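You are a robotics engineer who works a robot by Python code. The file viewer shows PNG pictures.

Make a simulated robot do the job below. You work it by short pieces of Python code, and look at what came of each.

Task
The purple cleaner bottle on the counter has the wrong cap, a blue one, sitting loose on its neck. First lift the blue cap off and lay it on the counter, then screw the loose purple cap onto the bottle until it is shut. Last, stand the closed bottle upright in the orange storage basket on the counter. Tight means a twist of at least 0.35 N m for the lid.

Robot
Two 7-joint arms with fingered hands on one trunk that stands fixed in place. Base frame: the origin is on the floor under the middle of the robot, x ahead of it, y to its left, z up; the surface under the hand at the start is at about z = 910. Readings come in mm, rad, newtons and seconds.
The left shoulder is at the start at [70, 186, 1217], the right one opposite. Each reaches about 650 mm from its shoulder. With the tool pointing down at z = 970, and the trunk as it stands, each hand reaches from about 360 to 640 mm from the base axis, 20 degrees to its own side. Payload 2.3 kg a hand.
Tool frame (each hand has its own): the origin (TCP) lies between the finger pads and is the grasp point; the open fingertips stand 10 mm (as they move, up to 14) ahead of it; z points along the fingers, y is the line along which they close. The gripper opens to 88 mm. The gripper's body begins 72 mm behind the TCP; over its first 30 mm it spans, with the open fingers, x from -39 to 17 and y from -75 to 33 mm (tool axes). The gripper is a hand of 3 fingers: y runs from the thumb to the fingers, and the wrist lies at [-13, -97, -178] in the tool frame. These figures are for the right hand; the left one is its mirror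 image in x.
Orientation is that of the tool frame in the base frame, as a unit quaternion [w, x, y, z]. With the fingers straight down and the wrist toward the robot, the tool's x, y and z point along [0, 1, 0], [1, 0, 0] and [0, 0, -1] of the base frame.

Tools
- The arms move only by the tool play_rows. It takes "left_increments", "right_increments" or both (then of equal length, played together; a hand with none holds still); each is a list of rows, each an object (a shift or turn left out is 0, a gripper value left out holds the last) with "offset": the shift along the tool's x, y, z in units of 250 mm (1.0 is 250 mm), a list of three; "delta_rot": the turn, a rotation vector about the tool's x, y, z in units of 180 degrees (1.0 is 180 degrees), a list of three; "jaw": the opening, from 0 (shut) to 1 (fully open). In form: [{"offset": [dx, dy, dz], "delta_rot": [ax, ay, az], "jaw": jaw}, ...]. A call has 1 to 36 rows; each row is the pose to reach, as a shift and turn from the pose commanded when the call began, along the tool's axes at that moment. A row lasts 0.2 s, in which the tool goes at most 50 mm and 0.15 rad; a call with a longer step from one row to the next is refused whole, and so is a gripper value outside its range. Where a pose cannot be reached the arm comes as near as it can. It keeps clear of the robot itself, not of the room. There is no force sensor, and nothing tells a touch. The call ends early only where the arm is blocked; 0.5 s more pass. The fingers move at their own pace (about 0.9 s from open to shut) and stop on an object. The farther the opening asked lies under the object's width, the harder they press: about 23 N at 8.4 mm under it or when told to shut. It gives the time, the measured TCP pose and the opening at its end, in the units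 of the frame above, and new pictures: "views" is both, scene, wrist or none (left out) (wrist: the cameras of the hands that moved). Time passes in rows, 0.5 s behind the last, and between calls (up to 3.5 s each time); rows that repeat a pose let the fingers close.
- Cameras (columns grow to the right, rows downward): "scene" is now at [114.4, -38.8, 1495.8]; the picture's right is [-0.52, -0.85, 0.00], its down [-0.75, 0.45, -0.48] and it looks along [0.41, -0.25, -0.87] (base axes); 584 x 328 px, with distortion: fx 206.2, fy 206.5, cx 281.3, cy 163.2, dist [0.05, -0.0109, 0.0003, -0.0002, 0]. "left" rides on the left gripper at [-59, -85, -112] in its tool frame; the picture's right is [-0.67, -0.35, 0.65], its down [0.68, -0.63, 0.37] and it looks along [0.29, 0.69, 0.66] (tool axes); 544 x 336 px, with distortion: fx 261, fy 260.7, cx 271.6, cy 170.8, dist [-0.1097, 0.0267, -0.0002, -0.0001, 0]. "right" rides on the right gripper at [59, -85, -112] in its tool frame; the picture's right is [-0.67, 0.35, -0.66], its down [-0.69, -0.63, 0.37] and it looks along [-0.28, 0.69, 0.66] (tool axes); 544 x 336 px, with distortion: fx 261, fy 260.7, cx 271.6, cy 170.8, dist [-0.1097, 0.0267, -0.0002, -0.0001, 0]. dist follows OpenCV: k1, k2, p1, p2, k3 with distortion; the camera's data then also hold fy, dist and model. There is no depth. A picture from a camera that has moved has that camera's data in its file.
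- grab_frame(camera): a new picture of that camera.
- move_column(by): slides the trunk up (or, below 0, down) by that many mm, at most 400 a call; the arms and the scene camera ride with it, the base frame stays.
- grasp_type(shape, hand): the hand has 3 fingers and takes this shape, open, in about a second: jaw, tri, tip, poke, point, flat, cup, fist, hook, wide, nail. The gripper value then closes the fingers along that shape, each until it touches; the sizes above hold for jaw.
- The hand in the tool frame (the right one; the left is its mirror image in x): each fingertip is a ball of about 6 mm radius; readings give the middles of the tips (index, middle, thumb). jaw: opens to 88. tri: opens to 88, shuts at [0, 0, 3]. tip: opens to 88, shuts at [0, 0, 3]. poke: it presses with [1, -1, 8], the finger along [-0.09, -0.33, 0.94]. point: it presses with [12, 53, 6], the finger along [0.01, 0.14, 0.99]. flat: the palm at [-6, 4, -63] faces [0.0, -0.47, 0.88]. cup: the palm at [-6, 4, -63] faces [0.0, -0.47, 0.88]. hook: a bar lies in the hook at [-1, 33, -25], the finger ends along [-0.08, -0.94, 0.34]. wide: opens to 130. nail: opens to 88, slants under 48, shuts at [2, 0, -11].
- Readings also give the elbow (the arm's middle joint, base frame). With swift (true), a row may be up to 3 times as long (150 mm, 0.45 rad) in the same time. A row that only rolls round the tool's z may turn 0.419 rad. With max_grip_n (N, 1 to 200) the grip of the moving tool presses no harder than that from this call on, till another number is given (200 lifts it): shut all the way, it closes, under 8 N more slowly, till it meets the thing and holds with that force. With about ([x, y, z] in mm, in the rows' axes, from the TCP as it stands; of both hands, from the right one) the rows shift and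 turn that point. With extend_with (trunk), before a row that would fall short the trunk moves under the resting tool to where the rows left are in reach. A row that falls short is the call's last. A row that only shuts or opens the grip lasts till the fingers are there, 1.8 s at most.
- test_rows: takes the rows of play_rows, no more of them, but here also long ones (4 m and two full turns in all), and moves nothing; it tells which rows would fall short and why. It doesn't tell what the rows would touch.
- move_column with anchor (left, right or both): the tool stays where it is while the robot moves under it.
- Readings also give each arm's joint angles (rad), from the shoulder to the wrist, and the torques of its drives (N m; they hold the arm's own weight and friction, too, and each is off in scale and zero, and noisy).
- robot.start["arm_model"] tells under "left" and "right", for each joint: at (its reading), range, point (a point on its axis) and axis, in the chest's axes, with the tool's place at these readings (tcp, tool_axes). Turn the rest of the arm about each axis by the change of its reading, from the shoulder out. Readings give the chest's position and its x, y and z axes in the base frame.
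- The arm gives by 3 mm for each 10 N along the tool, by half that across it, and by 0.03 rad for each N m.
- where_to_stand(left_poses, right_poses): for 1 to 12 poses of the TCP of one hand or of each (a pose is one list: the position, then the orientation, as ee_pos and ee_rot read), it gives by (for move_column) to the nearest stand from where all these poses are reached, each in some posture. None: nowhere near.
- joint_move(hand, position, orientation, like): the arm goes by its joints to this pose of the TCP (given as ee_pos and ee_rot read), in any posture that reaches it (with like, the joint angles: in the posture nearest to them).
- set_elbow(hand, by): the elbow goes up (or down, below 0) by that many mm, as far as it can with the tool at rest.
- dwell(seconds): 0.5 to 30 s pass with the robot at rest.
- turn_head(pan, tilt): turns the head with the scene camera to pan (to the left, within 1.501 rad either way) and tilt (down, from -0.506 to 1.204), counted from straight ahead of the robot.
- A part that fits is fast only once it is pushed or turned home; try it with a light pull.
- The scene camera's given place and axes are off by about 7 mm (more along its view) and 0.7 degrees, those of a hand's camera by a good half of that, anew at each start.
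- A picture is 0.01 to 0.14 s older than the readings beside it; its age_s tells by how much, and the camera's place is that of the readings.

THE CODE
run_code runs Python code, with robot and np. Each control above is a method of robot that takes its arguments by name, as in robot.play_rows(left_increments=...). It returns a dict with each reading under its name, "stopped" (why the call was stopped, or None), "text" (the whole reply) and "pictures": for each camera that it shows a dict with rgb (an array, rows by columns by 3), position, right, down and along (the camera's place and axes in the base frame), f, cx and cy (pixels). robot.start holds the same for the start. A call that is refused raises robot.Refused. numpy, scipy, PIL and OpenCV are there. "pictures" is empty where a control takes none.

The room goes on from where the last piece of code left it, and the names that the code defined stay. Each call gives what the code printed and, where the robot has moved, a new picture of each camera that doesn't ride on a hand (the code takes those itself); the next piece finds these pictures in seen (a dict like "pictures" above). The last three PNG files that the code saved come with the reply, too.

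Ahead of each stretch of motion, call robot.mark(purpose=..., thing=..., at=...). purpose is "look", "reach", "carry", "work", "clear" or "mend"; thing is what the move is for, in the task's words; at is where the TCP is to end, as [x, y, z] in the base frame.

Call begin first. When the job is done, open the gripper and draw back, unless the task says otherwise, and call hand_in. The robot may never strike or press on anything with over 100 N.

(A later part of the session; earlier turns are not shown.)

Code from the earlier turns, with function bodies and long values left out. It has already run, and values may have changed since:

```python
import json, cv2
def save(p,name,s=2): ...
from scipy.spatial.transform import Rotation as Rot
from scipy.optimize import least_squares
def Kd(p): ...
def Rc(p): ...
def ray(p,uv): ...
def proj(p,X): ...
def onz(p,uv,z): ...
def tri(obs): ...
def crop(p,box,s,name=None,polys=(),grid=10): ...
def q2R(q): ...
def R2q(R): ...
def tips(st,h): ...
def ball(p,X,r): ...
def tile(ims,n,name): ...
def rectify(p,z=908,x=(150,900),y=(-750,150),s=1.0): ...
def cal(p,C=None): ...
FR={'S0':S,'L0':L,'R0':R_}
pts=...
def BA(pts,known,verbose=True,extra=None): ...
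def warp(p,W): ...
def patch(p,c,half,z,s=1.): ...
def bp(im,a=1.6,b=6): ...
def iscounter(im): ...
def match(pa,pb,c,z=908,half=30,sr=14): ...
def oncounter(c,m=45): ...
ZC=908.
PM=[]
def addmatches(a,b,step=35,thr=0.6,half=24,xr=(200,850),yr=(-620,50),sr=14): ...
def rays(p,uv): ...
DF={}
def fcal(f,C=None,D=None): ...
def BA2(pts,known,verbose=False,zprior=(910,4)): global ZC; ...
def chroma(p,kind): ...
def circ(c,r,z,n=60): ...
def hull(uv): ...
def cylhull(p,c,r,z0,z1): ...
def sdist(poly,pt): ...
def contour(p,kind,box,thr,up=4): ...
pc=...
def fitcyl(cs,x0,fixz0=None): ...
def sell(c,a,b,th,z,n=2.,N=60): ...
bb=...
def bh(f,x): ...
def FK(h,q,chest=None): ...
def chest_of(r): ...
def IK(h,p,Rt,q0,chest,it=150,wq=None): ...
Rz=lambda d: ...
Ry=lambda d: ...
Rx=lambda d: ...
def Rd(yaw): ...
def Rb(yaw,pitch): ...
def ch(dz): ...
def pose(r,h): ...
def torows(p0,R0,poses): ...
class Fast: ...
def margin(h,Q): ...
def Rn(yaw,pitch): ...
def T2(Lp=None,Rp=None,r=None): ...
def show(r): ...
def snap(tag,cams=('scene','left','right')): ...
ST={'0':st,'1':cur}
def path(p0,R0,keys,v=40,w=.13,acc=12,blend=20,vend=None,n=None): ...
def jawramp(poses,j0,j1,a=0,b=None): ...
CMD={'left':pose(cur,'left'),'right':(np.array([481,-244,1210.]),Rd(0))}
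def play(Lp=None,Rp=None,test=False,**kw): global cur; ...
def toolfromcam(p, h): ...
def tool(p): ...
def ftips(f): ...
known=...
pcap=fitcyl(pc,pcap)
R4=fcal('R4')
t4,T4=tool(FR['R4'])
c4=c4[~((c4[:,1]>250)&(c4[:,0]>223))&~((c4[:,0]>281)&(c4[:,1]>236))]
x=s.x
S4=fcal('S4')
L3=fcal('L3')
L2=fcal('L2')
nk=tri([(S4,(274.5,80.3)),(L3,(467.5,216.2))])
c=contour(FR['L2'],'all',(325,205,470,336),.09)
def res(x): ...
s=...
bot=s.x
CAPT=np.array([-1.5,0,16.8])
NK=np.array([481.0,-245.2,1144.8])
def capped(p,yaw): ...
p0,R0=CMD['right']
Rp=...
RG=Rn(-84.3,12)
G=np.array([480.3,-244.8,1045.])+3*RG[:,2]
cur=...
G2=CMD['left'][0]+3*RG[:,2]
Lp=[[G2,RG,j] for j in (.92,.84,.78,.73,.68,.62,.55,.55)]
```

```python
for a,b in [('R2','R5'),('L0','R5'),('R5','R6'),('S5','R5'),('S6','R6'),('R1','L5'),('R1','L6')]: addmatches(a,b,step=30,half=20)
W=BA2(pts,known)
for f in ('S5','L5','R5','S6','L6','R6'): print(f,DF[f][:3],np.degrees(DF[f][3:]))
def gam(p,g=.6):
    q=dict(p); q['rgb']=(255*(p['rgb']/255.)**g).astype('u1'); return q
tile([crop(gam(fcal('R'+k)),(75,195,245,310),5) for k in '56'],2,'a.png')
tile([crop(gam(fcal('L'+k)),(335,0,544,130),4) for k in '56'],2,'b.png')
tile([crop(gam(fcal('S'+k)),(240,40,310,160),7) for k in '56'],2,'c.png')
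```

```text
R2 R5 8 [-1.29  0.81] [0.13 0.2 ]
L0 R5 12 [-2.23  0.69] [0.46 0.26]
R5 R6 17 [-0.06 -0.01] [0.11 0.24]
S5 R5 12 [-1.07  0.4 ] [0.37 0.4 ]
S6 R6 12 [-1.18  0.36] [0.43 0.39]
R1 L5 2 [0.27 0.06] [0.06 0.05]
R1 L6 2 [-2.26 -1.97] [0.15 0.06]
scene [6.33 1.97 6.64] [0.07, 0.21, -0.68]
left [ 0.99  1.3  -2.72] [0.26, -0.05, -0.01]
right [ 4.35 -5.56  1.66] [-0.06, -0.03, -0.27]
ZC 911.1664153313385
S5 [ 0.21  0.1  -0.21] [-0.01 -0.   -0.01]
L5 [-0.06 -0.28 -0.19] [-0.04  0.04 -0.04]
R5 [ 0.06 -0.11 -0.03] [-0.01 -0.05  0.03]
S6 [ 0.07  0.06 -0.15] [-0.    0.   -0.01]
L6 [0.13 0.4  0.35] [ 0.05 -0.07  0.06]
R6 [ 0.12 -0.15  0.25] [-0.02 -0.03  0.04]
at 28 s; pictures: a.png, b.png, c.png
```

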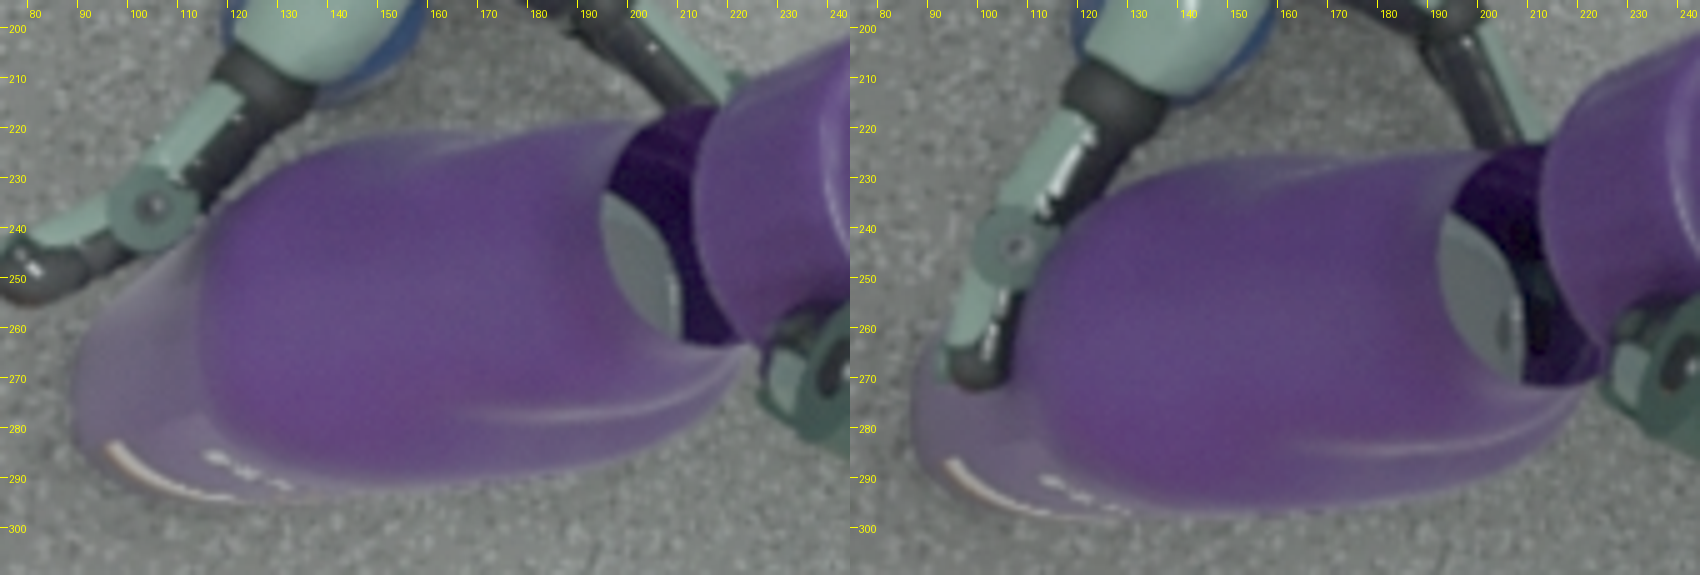

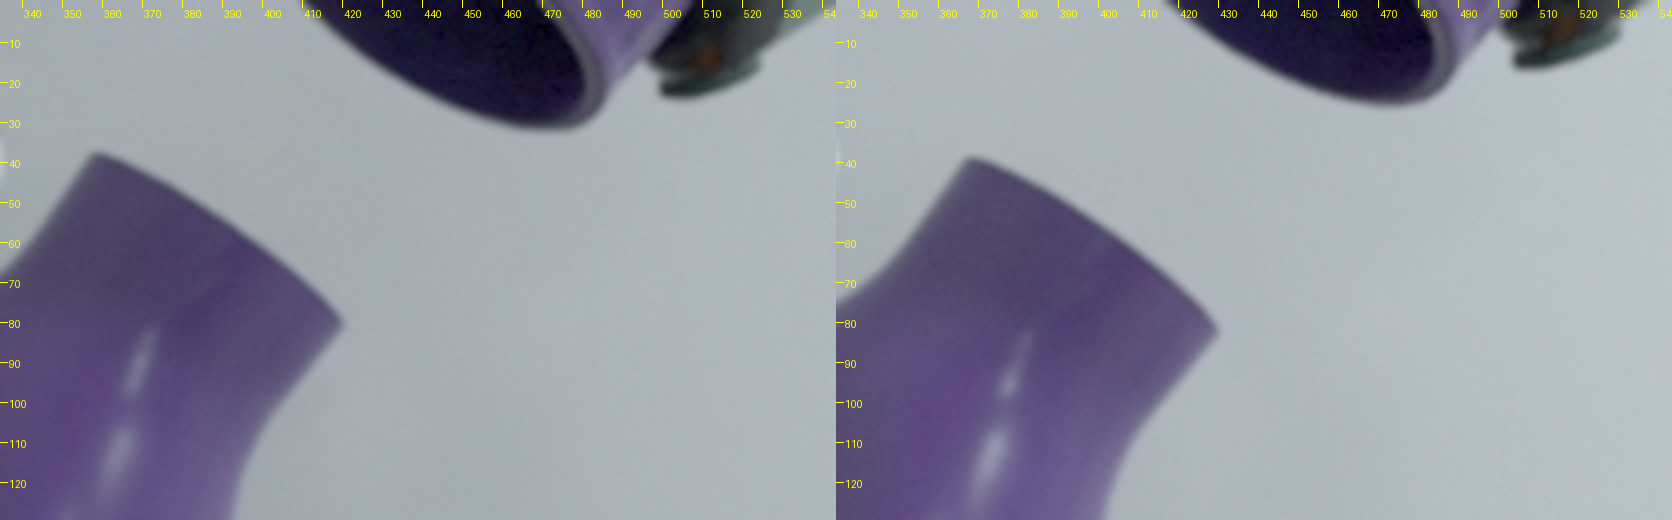

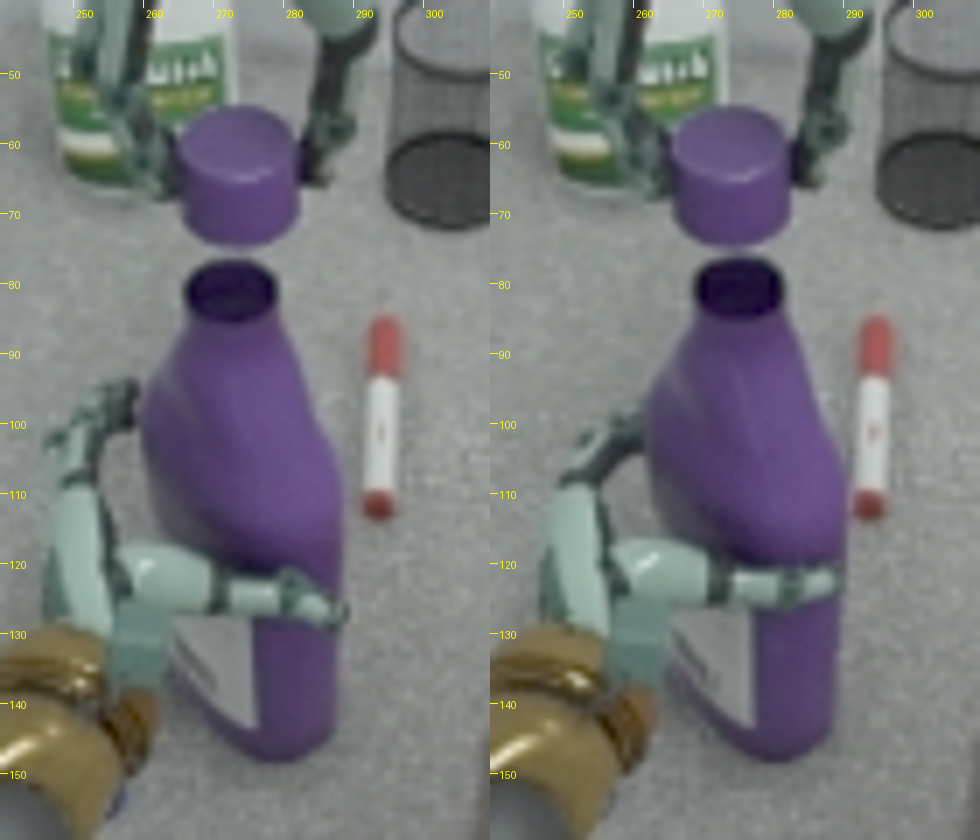

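```python
from scipy.ndimage import map_coordinates
def edges(p,poly,ok,rng_=3.,n=90):
    """snap points of a projected closed outline to the strongest colour edge along the normal"""
    d=np.r_[0,np.cumsum(np.linalg.norm(np.diff(poly,axis=0),axis=1))]; s=np.linspace(0,d[-1],n,endpoint=False)
    f=lambda s:np.c_[np.interp(s%d[-1],d,poly[:,0]),np.interp(s%d[-1],d,poly[:,1])]
    c=f(s); t=f(s+1)-f(s-1); t/=np.linalg.norm(t,axis=1)[:,None]; nn=np.c_[t[:,1],-t[:,0]]
    im=cv2.GaussianBlur(p['rgb'].astype('f4'),(0,0),.6); u=np.arange(-rng_,rng_+.01,.1); out=[]
    for ci,ni in zip(c,nn):
        if not ok(*ci) or not(4<ci[0]<im.shape[1]-4 and 3<ci[1]<im.shape[0]-4): continue
        q=ci+u[:,None]*ni; pr=np.stack([map_coordinates(im[...,k],[q[:,1],q[:,0]],order=3,mode='nearest') for k in range(3)],1)
        g=np.linalg.norm(np.gradient(pr,axis=0),axis=1); i=g.argmax()
        if 0<i<len(u)-1: out.append(q[i])
    return np.array(out)
def fitout(views,outline,x0,its=(4,2.5,1.5),prior=None):
    x=np.array(x0,float); Fc={f:fcal(f) for f in views}
    for rg in its:
        E={f:edges(Fc[f],outline(f,Fc[f],x),ok,rg*sc) for f,(ok,sc) in views.items()}
        def res(x): return np.concatenate([sdist(outline(f,Fc[f],x),E[f]) for f in views]+([prior(x)] if prior else []))
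        s=least_squares(res,x,jac=lambda x:np.array([(res(x+e*.1)-res(x-e*.1))/.2 for e in np.eye(len(x))]).T,loss='soft_l1',f_scale=.4); x=s.x
    print(x,{f:(len(E[f]),round(float(np.sqrt((sdist(outline(f,Fc[f],x),E[f])**2).mean())),2)) for f in views}); return x,E
def neckout(f,p,x):
    return cylhull(p,x[:2],x[2],x[3]-12,x[3]) if f[0]=='L' else hull(proj(p,circ(x[:2],x[2],x[3])))
vw={'R6':(lambda u,v:u<210 or (v>266 and u<221),1),'L6':(lambda u,v:(u-368)*.57-(v-39)*.82>-14,1.5),'S6':(lambda u,v:True,.5)}
x0=np.r_[tri([(fcal('S6'),(275.2,80.7)),(fcal('L6'),(398,61)),(fcal('R6'),(212,247))])[0]]; print(x0)
nk,En=fitout(vw,neckout,[x0[0],x0[1],16.5,x0[2]])
t6,T6=tool(FR['R6']); c0=t6+T6@CAPT; print('cap rim guess',c0)
def capout(f,p,x): return cylhull(p,x[:2],x[2],x[3],x[4])
vc={'R6':(lambda u,v:not(v>250 and u>222) and not(u>281 and v>236),1),'L6':(lambda u,v:u<499,1.5),'S6':(lambda u,v:not(58<v<68),.5)}
cp,Ec=fitout(vc,capout,[c0[0],c0[1],19,c0[2],c0[2]+23.3])
print('cap rim in tool',T6.T@(np.r_[cp[:2],cp[3]]-t6))
tile([crop(gam(fcal(f)),b,s,None,[neckout(f,fcal(f),nk),capout(f,fcal(f),cp)]+[[e] for e in En[f]]+[[e] for e in Ec[f]]) for f,b,s in [('R6',(180,185,300,285),6),('L6',(345,0,515,115),4),('S6',(255,48,295,95),12)]],3,'a.png')
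```

```text
[ 477.93 -249.79 1144.08]
[ 479.05 -250.09   16.52 1143.95] {'R6': (46, 0.49), 'L6': (44, 0.31), 'S6': (90, 0.21)}
cap rim guess [ 480.26 -248.49 1174.64]
[ 481.43 -249.56   20.58 1174.3  1195.56] {'R6': (53, 0.53), 'L6': (19, 0.31), 'S6': (58, 0.33)}
cap rim in tool [-3.07 -0.28 17.13]
at 28 s; pictures: none, as the robot has not moved
```

View /workdir/runs/start0/a.png

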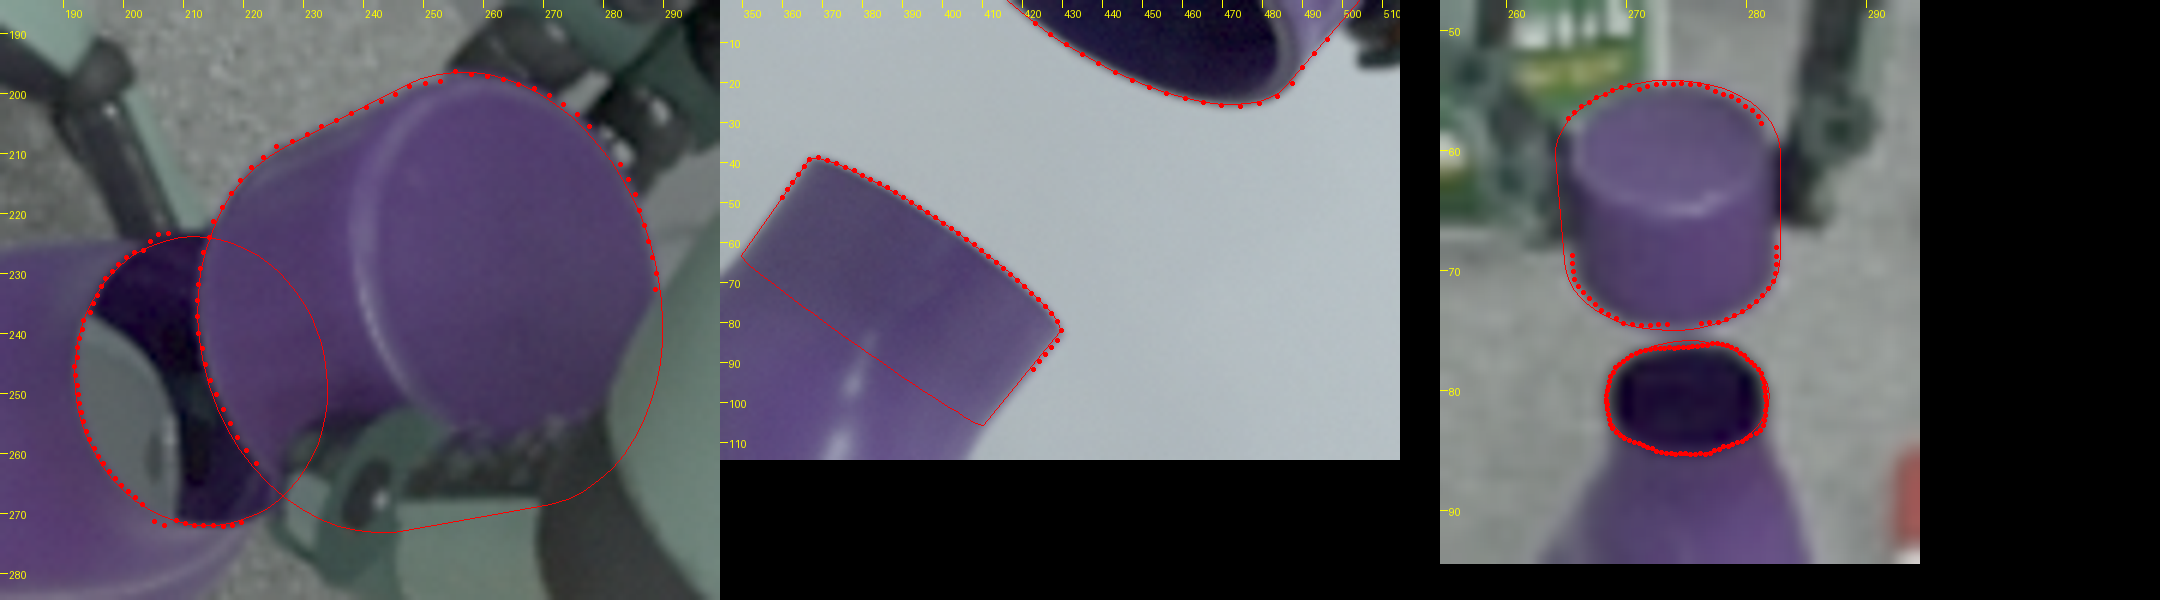

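```python
cp,Ec=fitout(vc,capout,[c0[0],c0[1],19,c0[2],c0[2]+23.3],prior=lambda x:np.array([(x[2]-19)*30]))
ct=T6.T@(np.r_[cp[:2],cp[3]]-t6); print('cap rim in tool',ct)
CAPT=np.array([-1.6,0.,17.0])
NK=np.r_[nk[:2],nk[3]]
# the arm stands a little off its command; carry that offset along
eoff=t6-CMD['right'][0]; print('offset',eoff)
tp,Rt=capped(NK+[0,0,4],58)
Rp=path(*CMD['right'],[(tp-eoff,Rt)],v=12,acc=4,vend=2)
print(np.array([w[0] for w in Rp]))
if play(None,Rp,test=True):
    robot.mark(purpose='carry',thing='purple cap',at=tp.tolist())
    play(None,Rp); show(cur); ST['7']=cur
    snap('7'); t7,T7=tool(FR['R7']); print(t7,t7+T7@CAPT)
    c0=t7+T7@CAPT; cp=np.array([c0[0],c0[1],19,c0[2],c0[2]+23.3])
    tile([crop(gam(fcal(f)),b,s,None,[neckout(f,fcal(f),nk),capout(f,fcal(f),cp)]) for f,b,s in [('R7',(180,185,300,285),5),('L7',(335,0,505,125),5),('S7',(255,53,295,100),11)]],3,'d.png')
```

```text
[ 480.21 -248.81   19.   1173.32 1197.78] {'R6': (54, 0.44), 'L6': (14, 0.95), 'S6': (55, 0.31)}
cap rim in tool [-1.65 -0.3  18.12]
offset [-0.66 -3.32  1.85]
[[ 479.52 -244.63 1185.62]
 [ 479.13 -245.07 1178.01]
 [ 478.77 -245.47 1171.06]
 [ 478.51 -245.76 1166.09]
 [ 478.36 -245.93 1163.11]]
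5 rows: every row is in reach
right err [-0.26 -4.47  2.29] rot(deg, base) [ 0.22 -0.06 -0.16]
5 rows ["right joints allow a turn about the tool's z of: [1.571, -0.175]"]
stopped: None t 29.4 chest [6.3, -2.8, 1216.7]
left [ 480.6 -249.1 1043.6] z-axis [0.097, -0.973, -0.211] y-axis [0.995, 0.098, 0.006] w 94.9 
   q [0.913, -0.321, 1.957, 0.838, -0.344, 0.26, -0.618] elbow [242.6, 94.0, 1092.5] 
   tq [6.47, -3.03, 2.09, 2.28, -0.01, -0.09, 0.15] tips [[-4.9, 53.4, 0.2], [9.1, 52.1, 0.3], [-0.1, -55.4, -1.1]]
right [ 478.1 -250.4 1165.4] z-axis [0.001, 0.004, -1.0] y-axis [0.532, 0.847, 0.004] w 30.8 
   q [2.391, 0.579, 0.339, 0.976, -0.047, -1.216, -1.223] elbow [218.2, -303.7, 1345.1] 
   tq [7.33, -1.61, 1.73, -1.42, 0.17, -0.16, 0.03] tips [[5.4, 21.2, 2.8], [-9.9, 21.7, 3.5], [-1.2, -22.7, 2.3]]
[ 477.33 -250.13 1165.47] [ 478.65 -250.96 1148.46]
at 29 s; pictures: scene
```

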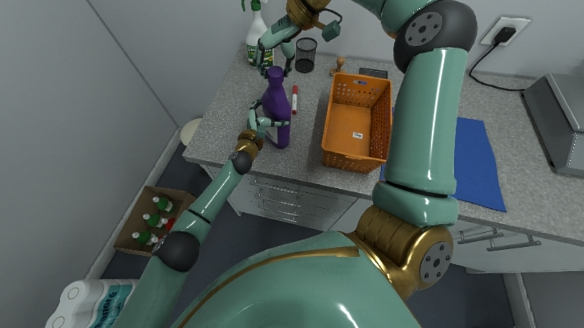

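View /workdir/runs/start0/d.png

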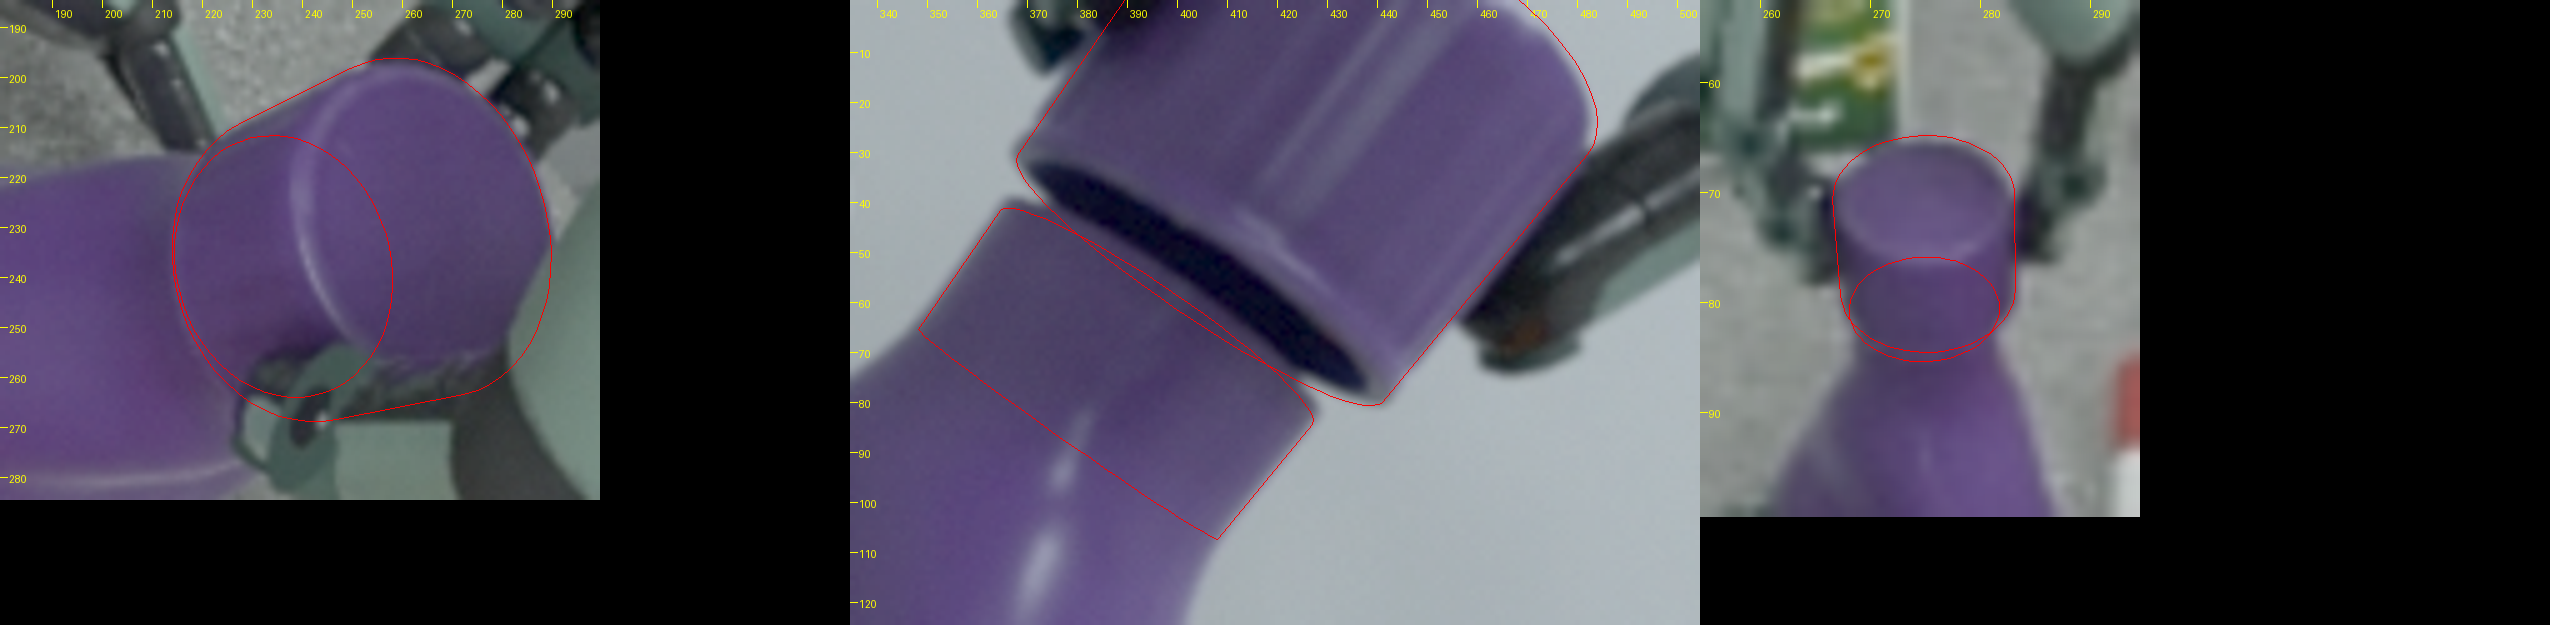

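```python
LOG=[]
def look(k,save_=True):
    ST[k]=cur; snap(k); t,T=tool(FR['R'+k]); tl_,Tl=tool(FR['L'+k])
    er=np.degrees(Rot.from_matrix(T@CMD['right'][1].T).as_rotvec()); el=np.degrees(Rot.from_matrix(Tl@CMD['left'][1].T).as_rotvec())
    print('R tcp',t,'rim',t+T@CAPT,'off',t-CMD['right'][0],'rot',er,'| L tcp',tl_,'off',tl_-CMD['left'][0],'rot',el)
    print('   Rq',cur['right_joint angles'],'tq',cur['right_joint torques'],'w',cur['right_gripper_width'],cur['right_fingertips'])
    print('   Lq',cur['left_joint angles'],'tq',cur['left_joint torques'],'w',cur['left_gripper_width'],cur['left_fingertips'],'chest',cur['chest position'])
    LOG.append((k,t,T,CMD['right'],tl_,Tl,cur))
    if save_:
        c0=t+T@CAPT; cp=np.array([c0[0],c0[1],19,c0[2],c0[2]+23.3])
        tile([crop(gam(fcal(f)),b,s,None,[neckout(f,fcal(f),nk),capout(f,fcal(f),cp)]) for f,b,s in [('R'+k,(160,165,310,305),5),('L'+k,(320,0,500,150),5)]],2,'d.png')
p0,R0=CMD['right']; print('before',t7-p0)
d=np.array([.4,.85,0])
Rp=[[p0+d+[0,0,-z],R0,None] for z in (1.5,4,6.5,8.5,9.5)]
robot.mark(purpose='carry',thing='purple cap',at=(t7+d+[0,0,-9.5]).tolist())
play(None,Rp); look('8')
```

```text
before [-1.03 -4.2   2.36]
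right err [-1.06 -4.72  4.49] rot(deg, base) [ 0.11 -0.03 -0.16]
5 rows ["right joints allow a turn about the tool's z of: [1.571, -0.175]"]
R tcp [ 477.86 -247.28 1158.76] rim [ 479.2  -248.06 1141.76] off [-0.9  -2.2   5.16] rot [ 0.23  0.06 -0.09] | L tcp [ 480.21 -249.38 1044.88] off [-0.68  1.26  1.13] rot [ 0.13 -0.36 -0.1 ]
   Rq [2.382, 0.59, 0.339, 1.0, -0.049, -1.187, -1.234] tq [4.21, -2.34, 0.73, -0.7, -0.2, -0.18, 0.05] w 30.4 [[5.4, 21.2, 2.8], [-9.0, 21.7, 2.8], [-1.0, -22.9, 1.7]]
   Lq [0.913, -0.323, 1.958, 0.831, -0.346, 0.257, -0.618] tq [6.77, -3.02, 1.86, 3.31, -0.04, -0.34, 0.13] w 94.2 [[-5.1, 52.4, 0.3], [9.0, 52.3, 1.8], [-0.1, -55.4, -1.1]] chest [5.0, -3.5, 1216.2]
at 31 s; pictures: scene, d.png
```

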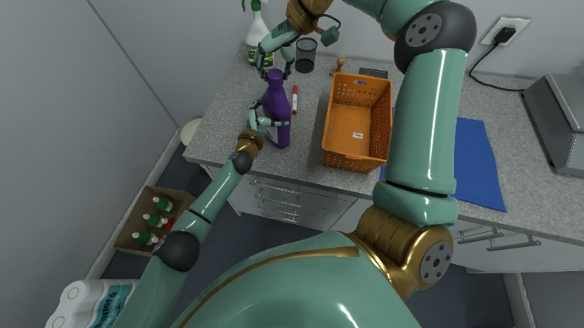

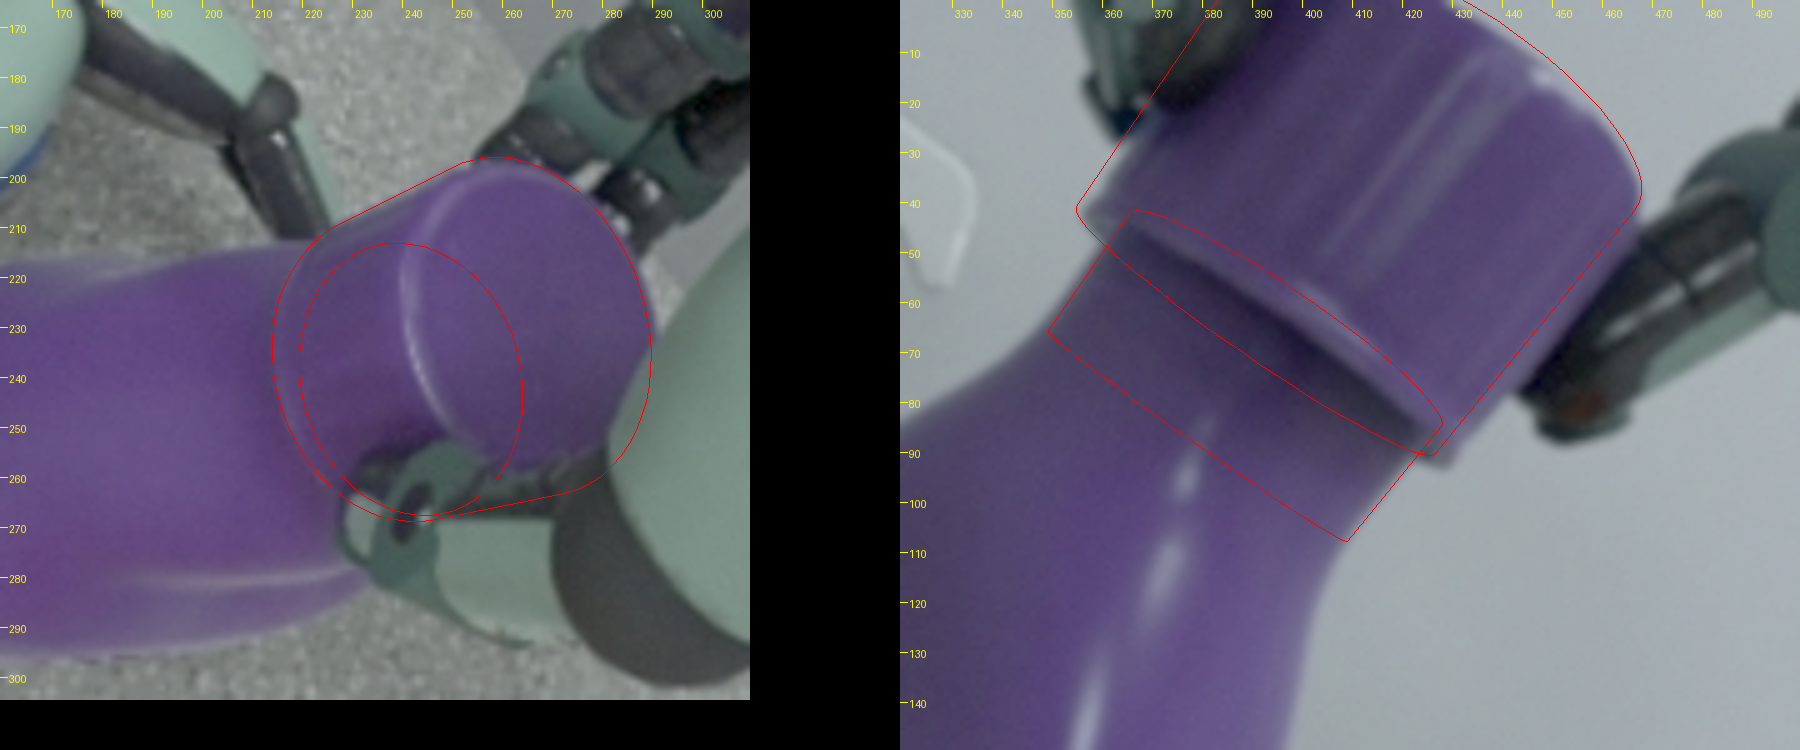

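```python
import inspect
src_old=None
for a,b in [('R6','R7'),('R6','R8'),('R2','R8'),('R2','R7'),('S6','S8'),('S6','S7'),('S8','R8')]: addmatches(a,b,step=30,half=20)
def refine(f,ref,tsig=1.2,rsig=.002):
    """pose of frame f from its counter matches with the frames in ref"""
    M=[(a,b,ua,ub) for a,b,ua,ub in PM if b==f and a in ref]
    X=np.array([onz(fcal(a),ua,ZC) for a,b,ua,ub in M]); U=np.array([m[3] for m in M])
    def res(x):
        D=dict(DF); D[f]=x
        return np.r_[((proj(fcal(f,None,D),X)-U)/.15).ravel(),x[:3]/tsig,x[3:]/rsig]
    s=least_squares(res,np.zeros(6),x_scale=[1,1,1,.002,.002,.002],loss='soft_l1'); DF[f]=s.x
    print(f,len(M),s.x[:3],np.degrees(s.x[3:]),'rms',np.sqrt((s.fun[:-6]**2).mean()).round(2)*.15)
refine('R7',['R6']);refine('R8',['R6']);refine('S7',['S6']);refine('S8',['S6'])
def tool2(f):
    t,T=tool(FR[f]); d=DF.get(f,np.zeros(6)); Rr=Rot.from_rotvec(d[3:]).as_matrix()
    return FR[f]['position']+d[:3]+Rr@(t-FR[f]['position']),Rr@T
for f in ('R6','R7','R8'):
    t,T=tool2(f); print(f,t,t+T@CAPT)
# did the left camera move between 6,7,8? compare far and near image parts
for a,b in [('L6','L7'),('L7','L8'),('R7','R8')]:
    out=[]
    for (x0,y0,x1,y1) in ([(230,20,320,130),(420,230,530,330),(335,110,385,230)] if a[0]=='L' else [(215,190,290,250)]):
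        A=FR[a]['rgb'][y0:y1,x0:x1].mean(2).astype('f4');Bm=FR[b]['rgb'][y0:y1,x0:x1].mean(2).astype('f4')
        try:
            cc,wm=cv2.findTransformECC(A,Bm,np.eye(2,3,dtype='f4'),cv2.MOTION_TRANSLATION); out.append(wm[:,2].round(2).tolist())
        except Exception as e: out.append(None)
    print(a,b,out)
tile([crop(gam(fcal('L8'),.5),(335,0,475,125),7),crop(gam(fcal('S8'),.6),(255,55,295,100),19)],2,'d.png')
```

```text
R6 R7 14 [ 0.67 -1.27] [0.28 0.29]
R6 R8 16 [1.37 1.32] [0.56 0.51]
R2 R8 9 [0.66 1.97] [0.34 0.69]
R2 R7 8 [-0.13 -0.77] [0.13 0.41]
S6 S8 76 [0.   0.09] [0.21 0.18]
S6 S7 75 [-0.04 -0.03] [0.16 0.17]
S8 R8 11 [0.67 1.37] [0.28 0.53]
R7 14 [0.05 1.2  0.41] [ 0.01  0.07 -0.04] rms 0.11549999999999999
R8 16 [-0.33 -0.61 -0.59] [-0.05  0.04 -0.06] rms 0.1215
S7 75 [0.38 0.07 0.13] [-0.01  0.03 -0.  ] rms 0.0345
S8 76 [ 0.48 -0.25  0.11] [ 0.01  0.03 -0.01] rms 0.039
R6 [ 479.21 -247.84 1191.74] [ 480.49 -248.66 1174.73]
R7 [ 477.27 -248.98 1165.77] [ 478.57 -249.81 1148.76]
R8 [ 477.5  -248.09 1158.07] [ 478.83 -248.89 1141.07]
L6 L7 [[-0.5099999904632568, 0.5600000023841858], [0.3100000023841858, -0.05000000074505806], [-0.4099999964237213, -0.44999998807907104]]
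L7 L8 [[0.38999998569488525, 0.03999999910593033], [-0.019999999552965164, 0.18000000715255737], [0.07999999821186066, 0.1899999976158142]]
R7 R8 [[1.8799999952316284, -1.100000023841858]]
at 31 s; pictures: d.png
```

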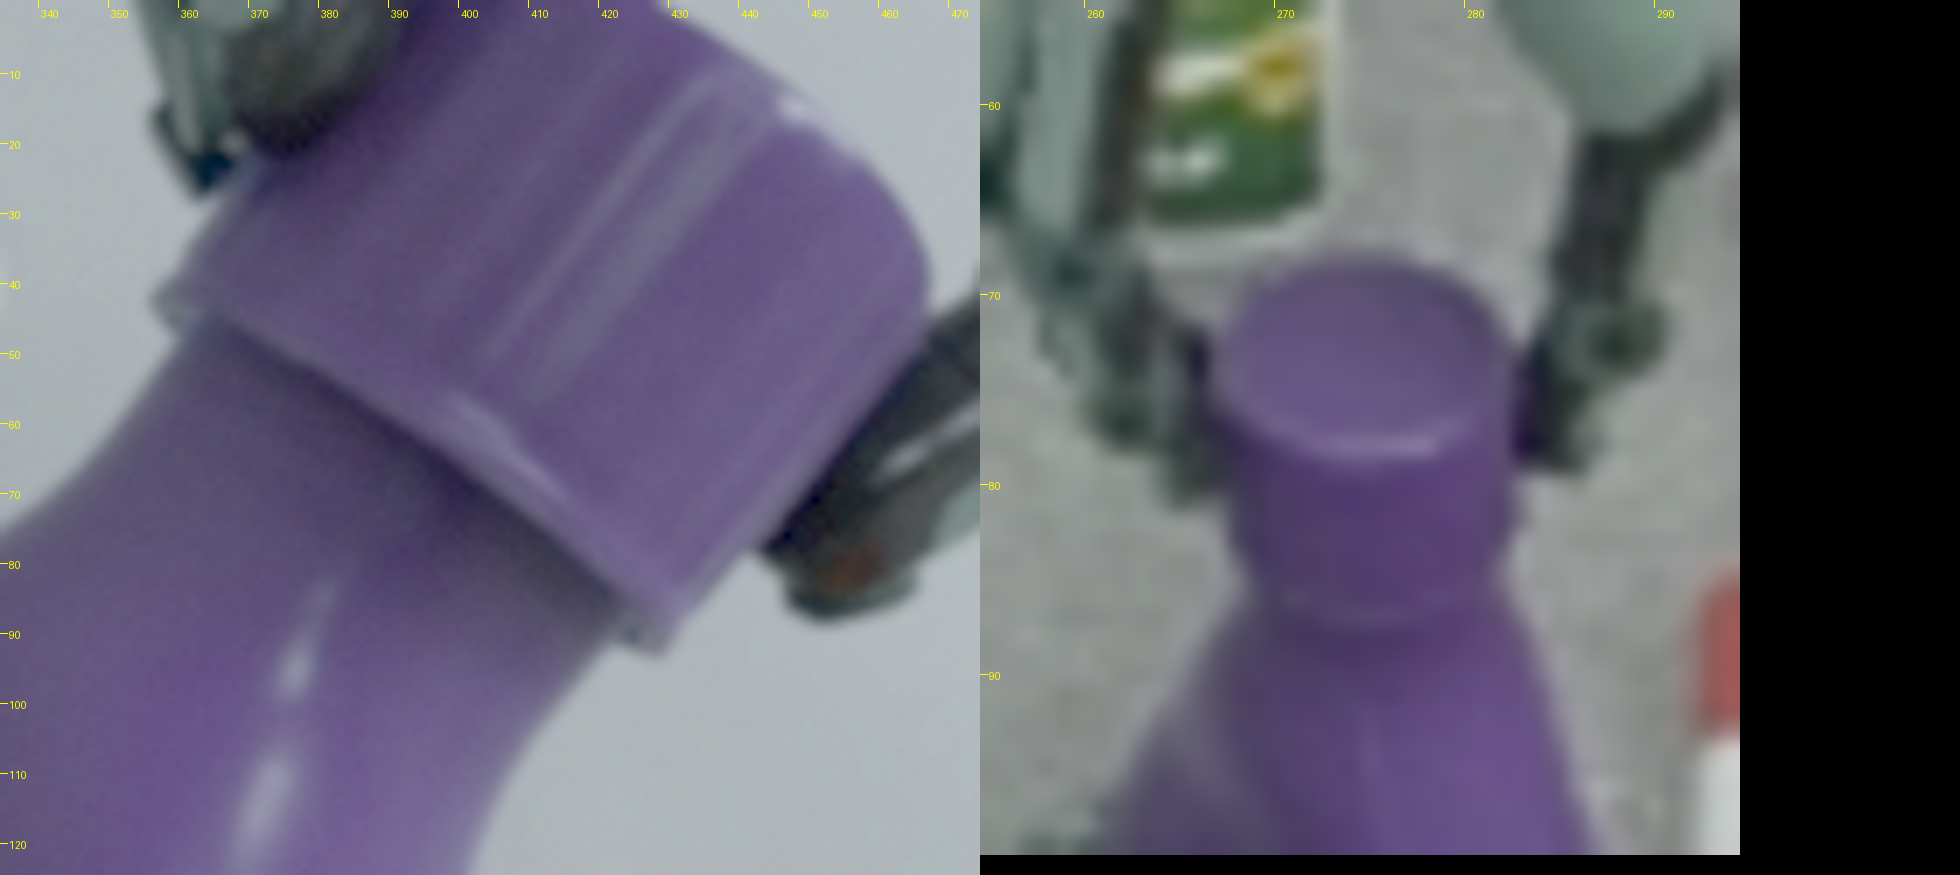

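```python
CAPT=np.array([-1.7,0.,17.0])
def yawof(R): return np.degrees(np.arctan2(R[1,1],R[0,1]))
def stroke(y1,dz=0.,dxy=(0,0),w=8.3,jaw=None,acc=3.5,vend=1.5):
    p0,R0=CMD['right']; y0=yawof(R0); c=p0+R0@CAPT; Lt=abs(y1-y0)
    g=np.linspace(0,Lt,400); vel=np.minimum(w,np.minimum(np.sqrt((acc*.6)**2+2*acc*g),np.sqrt(vend**2+2*acc*(Lt-g))))
    t=np.r_[0,np.cumsum(np.diff(g)/(.5*(vel[1:]+vel[:-1])))]; N=int(np.ceil(t[-1])); out=[]
    for s in np.interp(np.arange(1,N+1)*t[-1]/N,t,g)/Lt:
        R=Rd(y0+s*(y1-y0)); out.append([c+s*np.array([dxy[0],dxy[1],dz])-R@CAPT,R,jaw])
    return out
print(yawof(CMD['right'][1]))
Rp=stroke(-92,dz=-1.)
if play(None,Rp,test=True):
    robot.mark(purpose='work',thing='purple cap',at=Rp[-1][0].tolist())
    play(None,Rp); print(cur['stopped']); look('9')
```

```text
58.00000000000002
20 rows: every row is in reach
right err [-1.5  -3.06  3.79] rot(deg, base) [0.   0.11 0.05]
20 rows ["right joints allow a turn about the tool's z of: [0.175, -2.793]"]
None
R tcp [ 480.81 -249.13 1155.21] rim [ 479.13 -249.03 1138.21] off [-1.09 -3.09  2.61] rot [ 0.15 -0.07  0.07] | L tcp [ 480.42 -249.45 1043.97] off [-0.47  1.19  0.21] rot [ 0.21 -0.43 -0.16]
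   Rq [2.313, -0.113, -0.038, 0.93, -0.545, -1.461, 1.744] tq [6.85, -0.05, -0.38, -1.32, 0.14, -0.28, 0.01] w 28.9 [[5.2, 21.7, 3.3], [-9.8, 21.1, 2.6], [-1.0, -22.9, 1.7]]
   Lq [0.913, -0.326, 1.958, 0.827, -0.349, 0.255, -0.618] tq [6.65, -2.84, 2.41, 3.04, -0.13, -0.19, 0.2] w 93.5 [[-5.1, 52.4, 0.3], [9.2, 51.0, 2.6], [-0.1, -55.4, -1.1]] chest [6.1, -2.0, 1216.6]
at 36 s; pictures: scene, d.png
```

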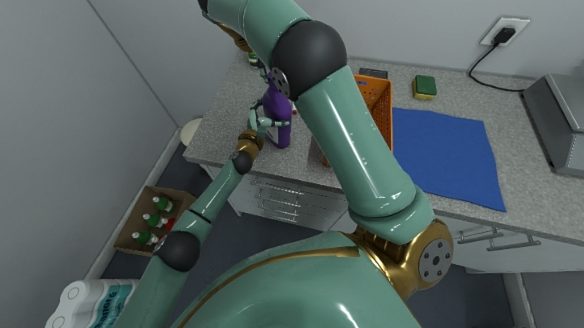

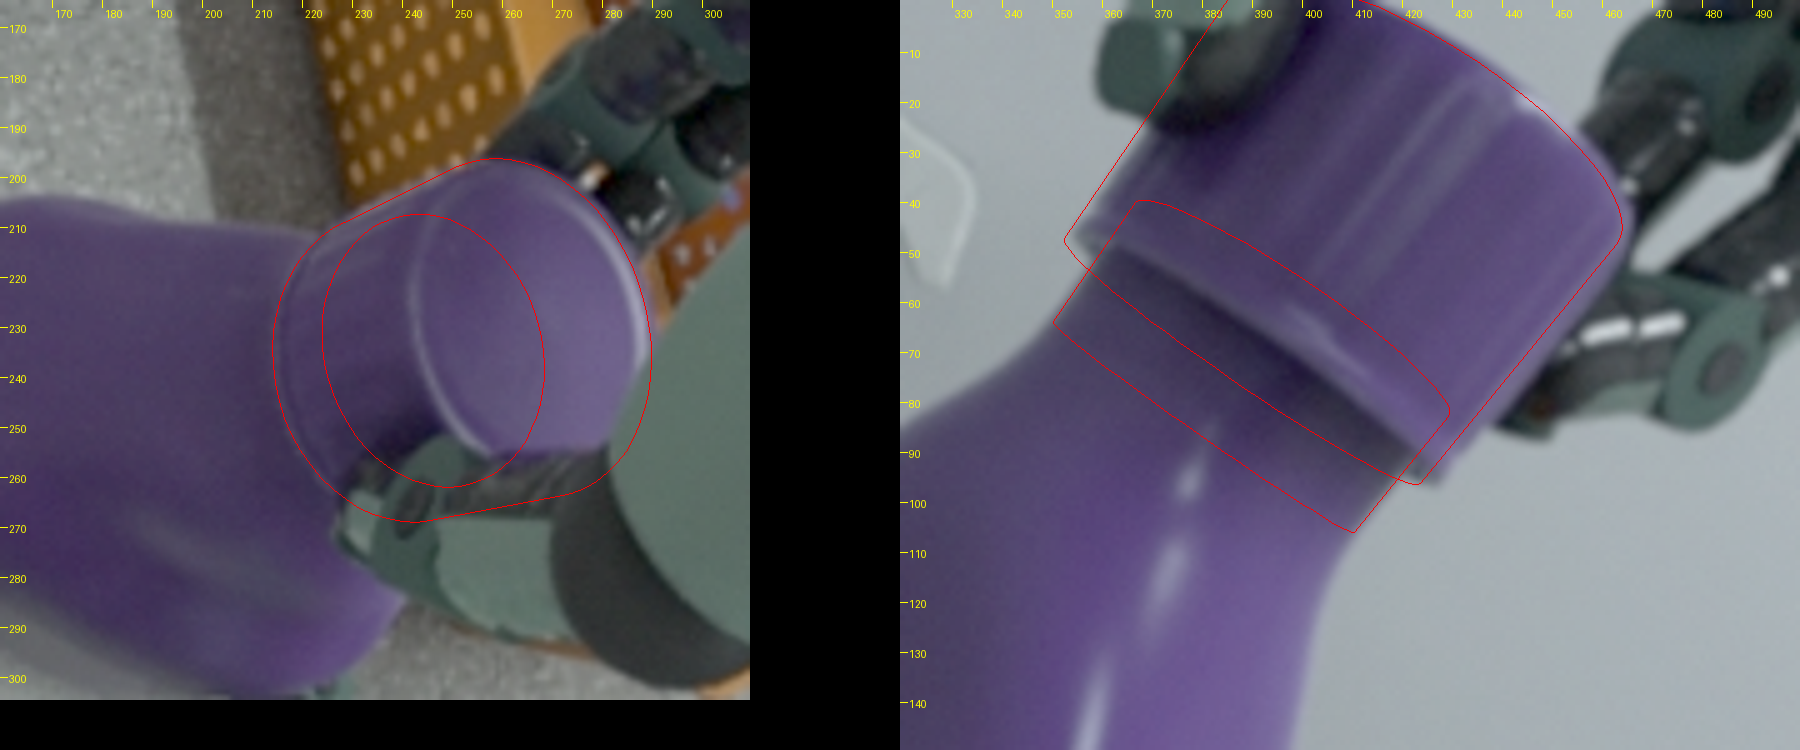

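```python
def regrip(y1,open_=.66,dz=0.):
    """open, roll back about the cap's axis, shut"""
    global cur
    p0,R0=CMD['right']; y0=yawof(R0); c=p0+R0@CAPT; d=y1-y0
    N=int(np.ceil(abs(d)/15)); s=np.linspace(0,1,N+1)[1:]; s=.5*s+.5*(3*s**2-2*s**3)
    rows=[{'jaw':open_}]+[{'delta_rot':[0,0,-d*k/180],'jaw':open_} for k in s]
    e={'offset':[0,0,-dz/250],'delta_rot':[0,0,-d/180]}
    rows+=[dict(e,jaw=.46),dict(e,jaw=0.)]
    cur=robot.play_rows(right_increments=rows,about=[float(CAPT[0]),float(CAPT[1]),0.])
    R=Rd(y1); CMD['right']=(c+[0,0,dz]-R@CAPT,R)
    p,Rm=pose(cur,'right'); print('regrip',cur['stopped'],len(rows),'err',p-CMD['right'][0],np.degrees(Rot.from_matrix(Rm@R.T).as_rotvec()),cur['right_gripper_width'])
Rp=stroke(58)
if play(None,Rp,test=True):
    robot.mark(purpose='work',thing='purple cap',at=Rp[-1][0].tolist())
    regrip(58); look('10')
```

```text
20 rows: every row is in reach
regrip None 13 err [-1.46 -3.82  1.89] [0.14 0.08 0.09] 34.2
R tcp [ 477.38 -249.59 1154.64] rim [ 478.73 -250.42 1137.63] off [-1.37 -4.51  2.04] rot [0.21 0.31 0.05] | L tcp [ 480.92 -249.39 1044.55] off [0.03 1.25 0.8 ] rot [ 0.18 -0.15 -0.03]
   Rq [2.215, 0.777, 0.871, 1.016, -0.555, -1.246, -0.991] tq [8.73, -1.66, 3.15, -1.12, 0.19, 0.36, 0.02] w 34.2 [[4.8, 20.4, 2.4], [-8.8, 23.6, 3.4], [1.1, -22.5, 2.1]]
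   Lq [0.915, -0.321, 1.955, 0.831, -0.339, 0.257, -0.616] tq [6.3, -3.31, 1.11, 2.57, -0.09, -0.49, 0.0] w 93.5 [[-5.1, 52.9, -0.2], [9.5, 51.7, 1.8], [-0.7, -54.6, -0.5]] chest [5.2, -3.7, 1218.8]
at 41 s; pictures: scene, d.png
```

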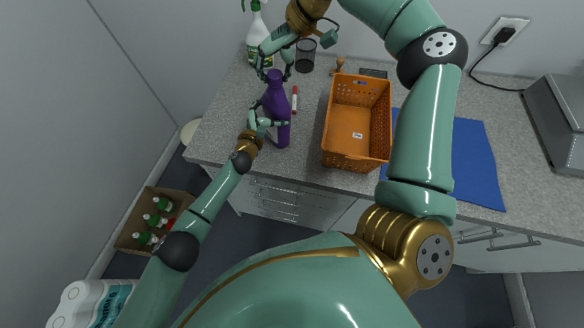

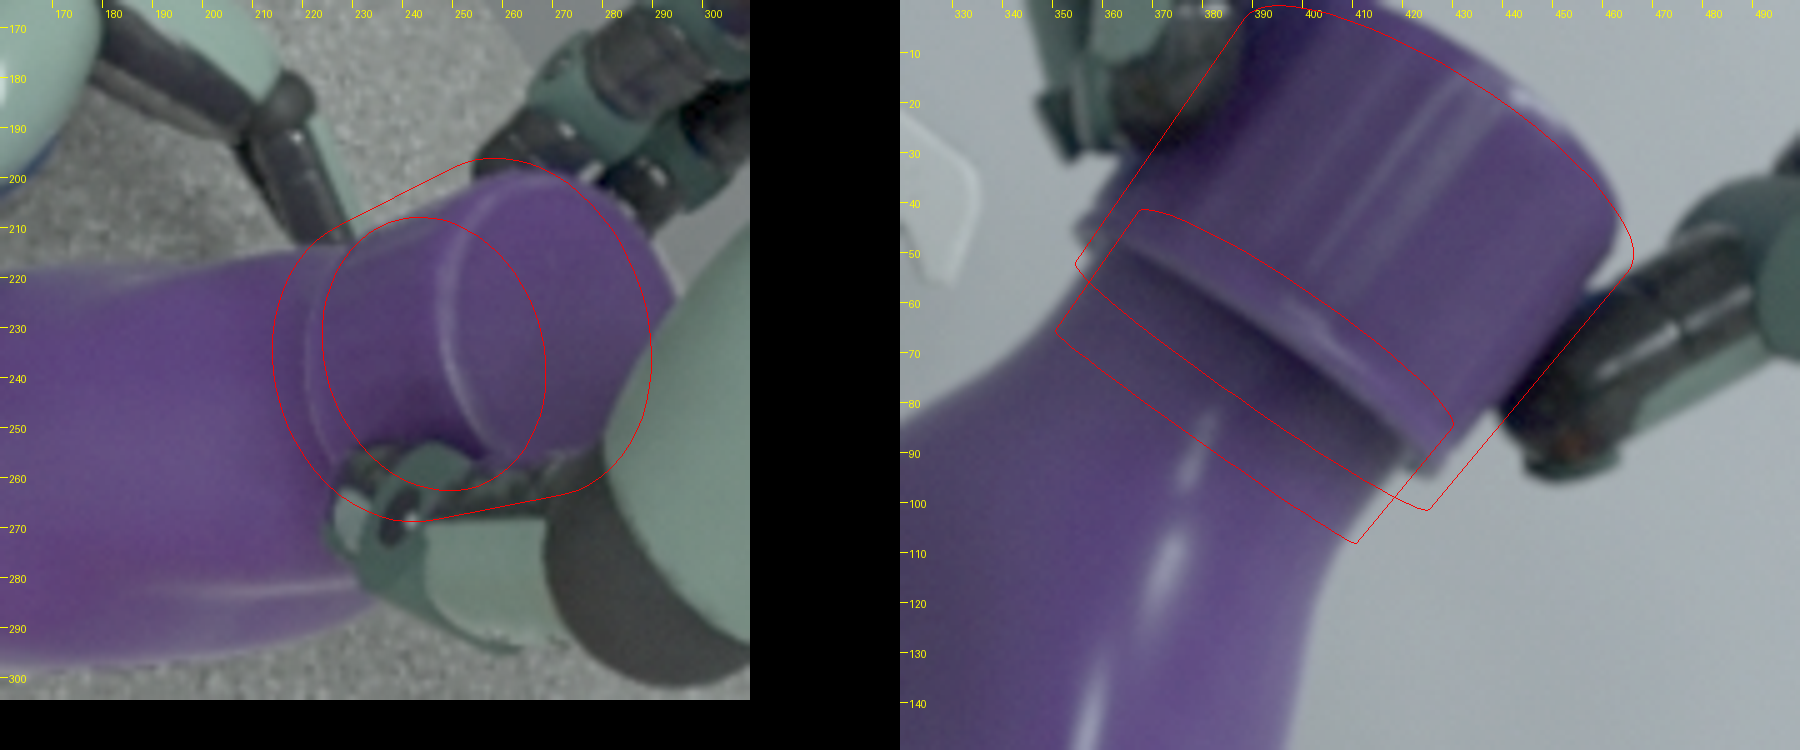

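```python
def capinhand(k,z=None,show_=False):
    """cap axis and rim in the right tool frame, from the right hand's picture"""
    f='R'+k; p=cal(FR[f]); t,T=tool(FR[f])
    def ring(x,r,h): 
        a=np.linspace(0,2*np.pi,60); return t+np.c_[x[0]+r*np.cos(a),x[1]+r*np.sin(a),np.full(60,x[2]-h)]@T.T
    def out(x): return hull(proj(p,np.vstack([ring(x,19,0),ring(x,19,21.8),ring(x,17.7,23.3)])))
    x=np.array([-2.5,0,15.5 if z is None else z]); ok=lambda u,v:not(v>248 and u>218) and not(u>283 and v>222)
    for rg in (5,3,2):
        E=edges(gam(p),out(x),ok,rg)
        def res(x): return np.r_[sdist(out(x),E),[] if z is None else [(x[2]-z)*3]]
        s=least_squares(res,x,jac=lambda x:np.array([(res(x+e*.1)-res(x-e*.1))/.2 for e in np.eye(3)]).T,loss='soft_l1',f_scale=.4); x=s.x
    print(k,'cap in tool',x,len(E),np.sqrt((s.fun**2).mean()).round(2))
    return x,crop(gam(p),(195,180,305,280),6,None,[out(x),proj(p,ring(x,18.5,22.7))]+[[e] for e in E])
ims=[capinhand(k)[1] for k in ('7','9','10')]
tile(ims,3,'d.png')
```

```text
7 cap in tool [-0.03 -3.73 11.57] 43 0.5
9 cap in tool [-1.53  1.17 16.38] 47 0.71
10 cap in tool [-2.73 -3.19  8.77] 42 0.75
at 41 s; pictures: d.png
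```

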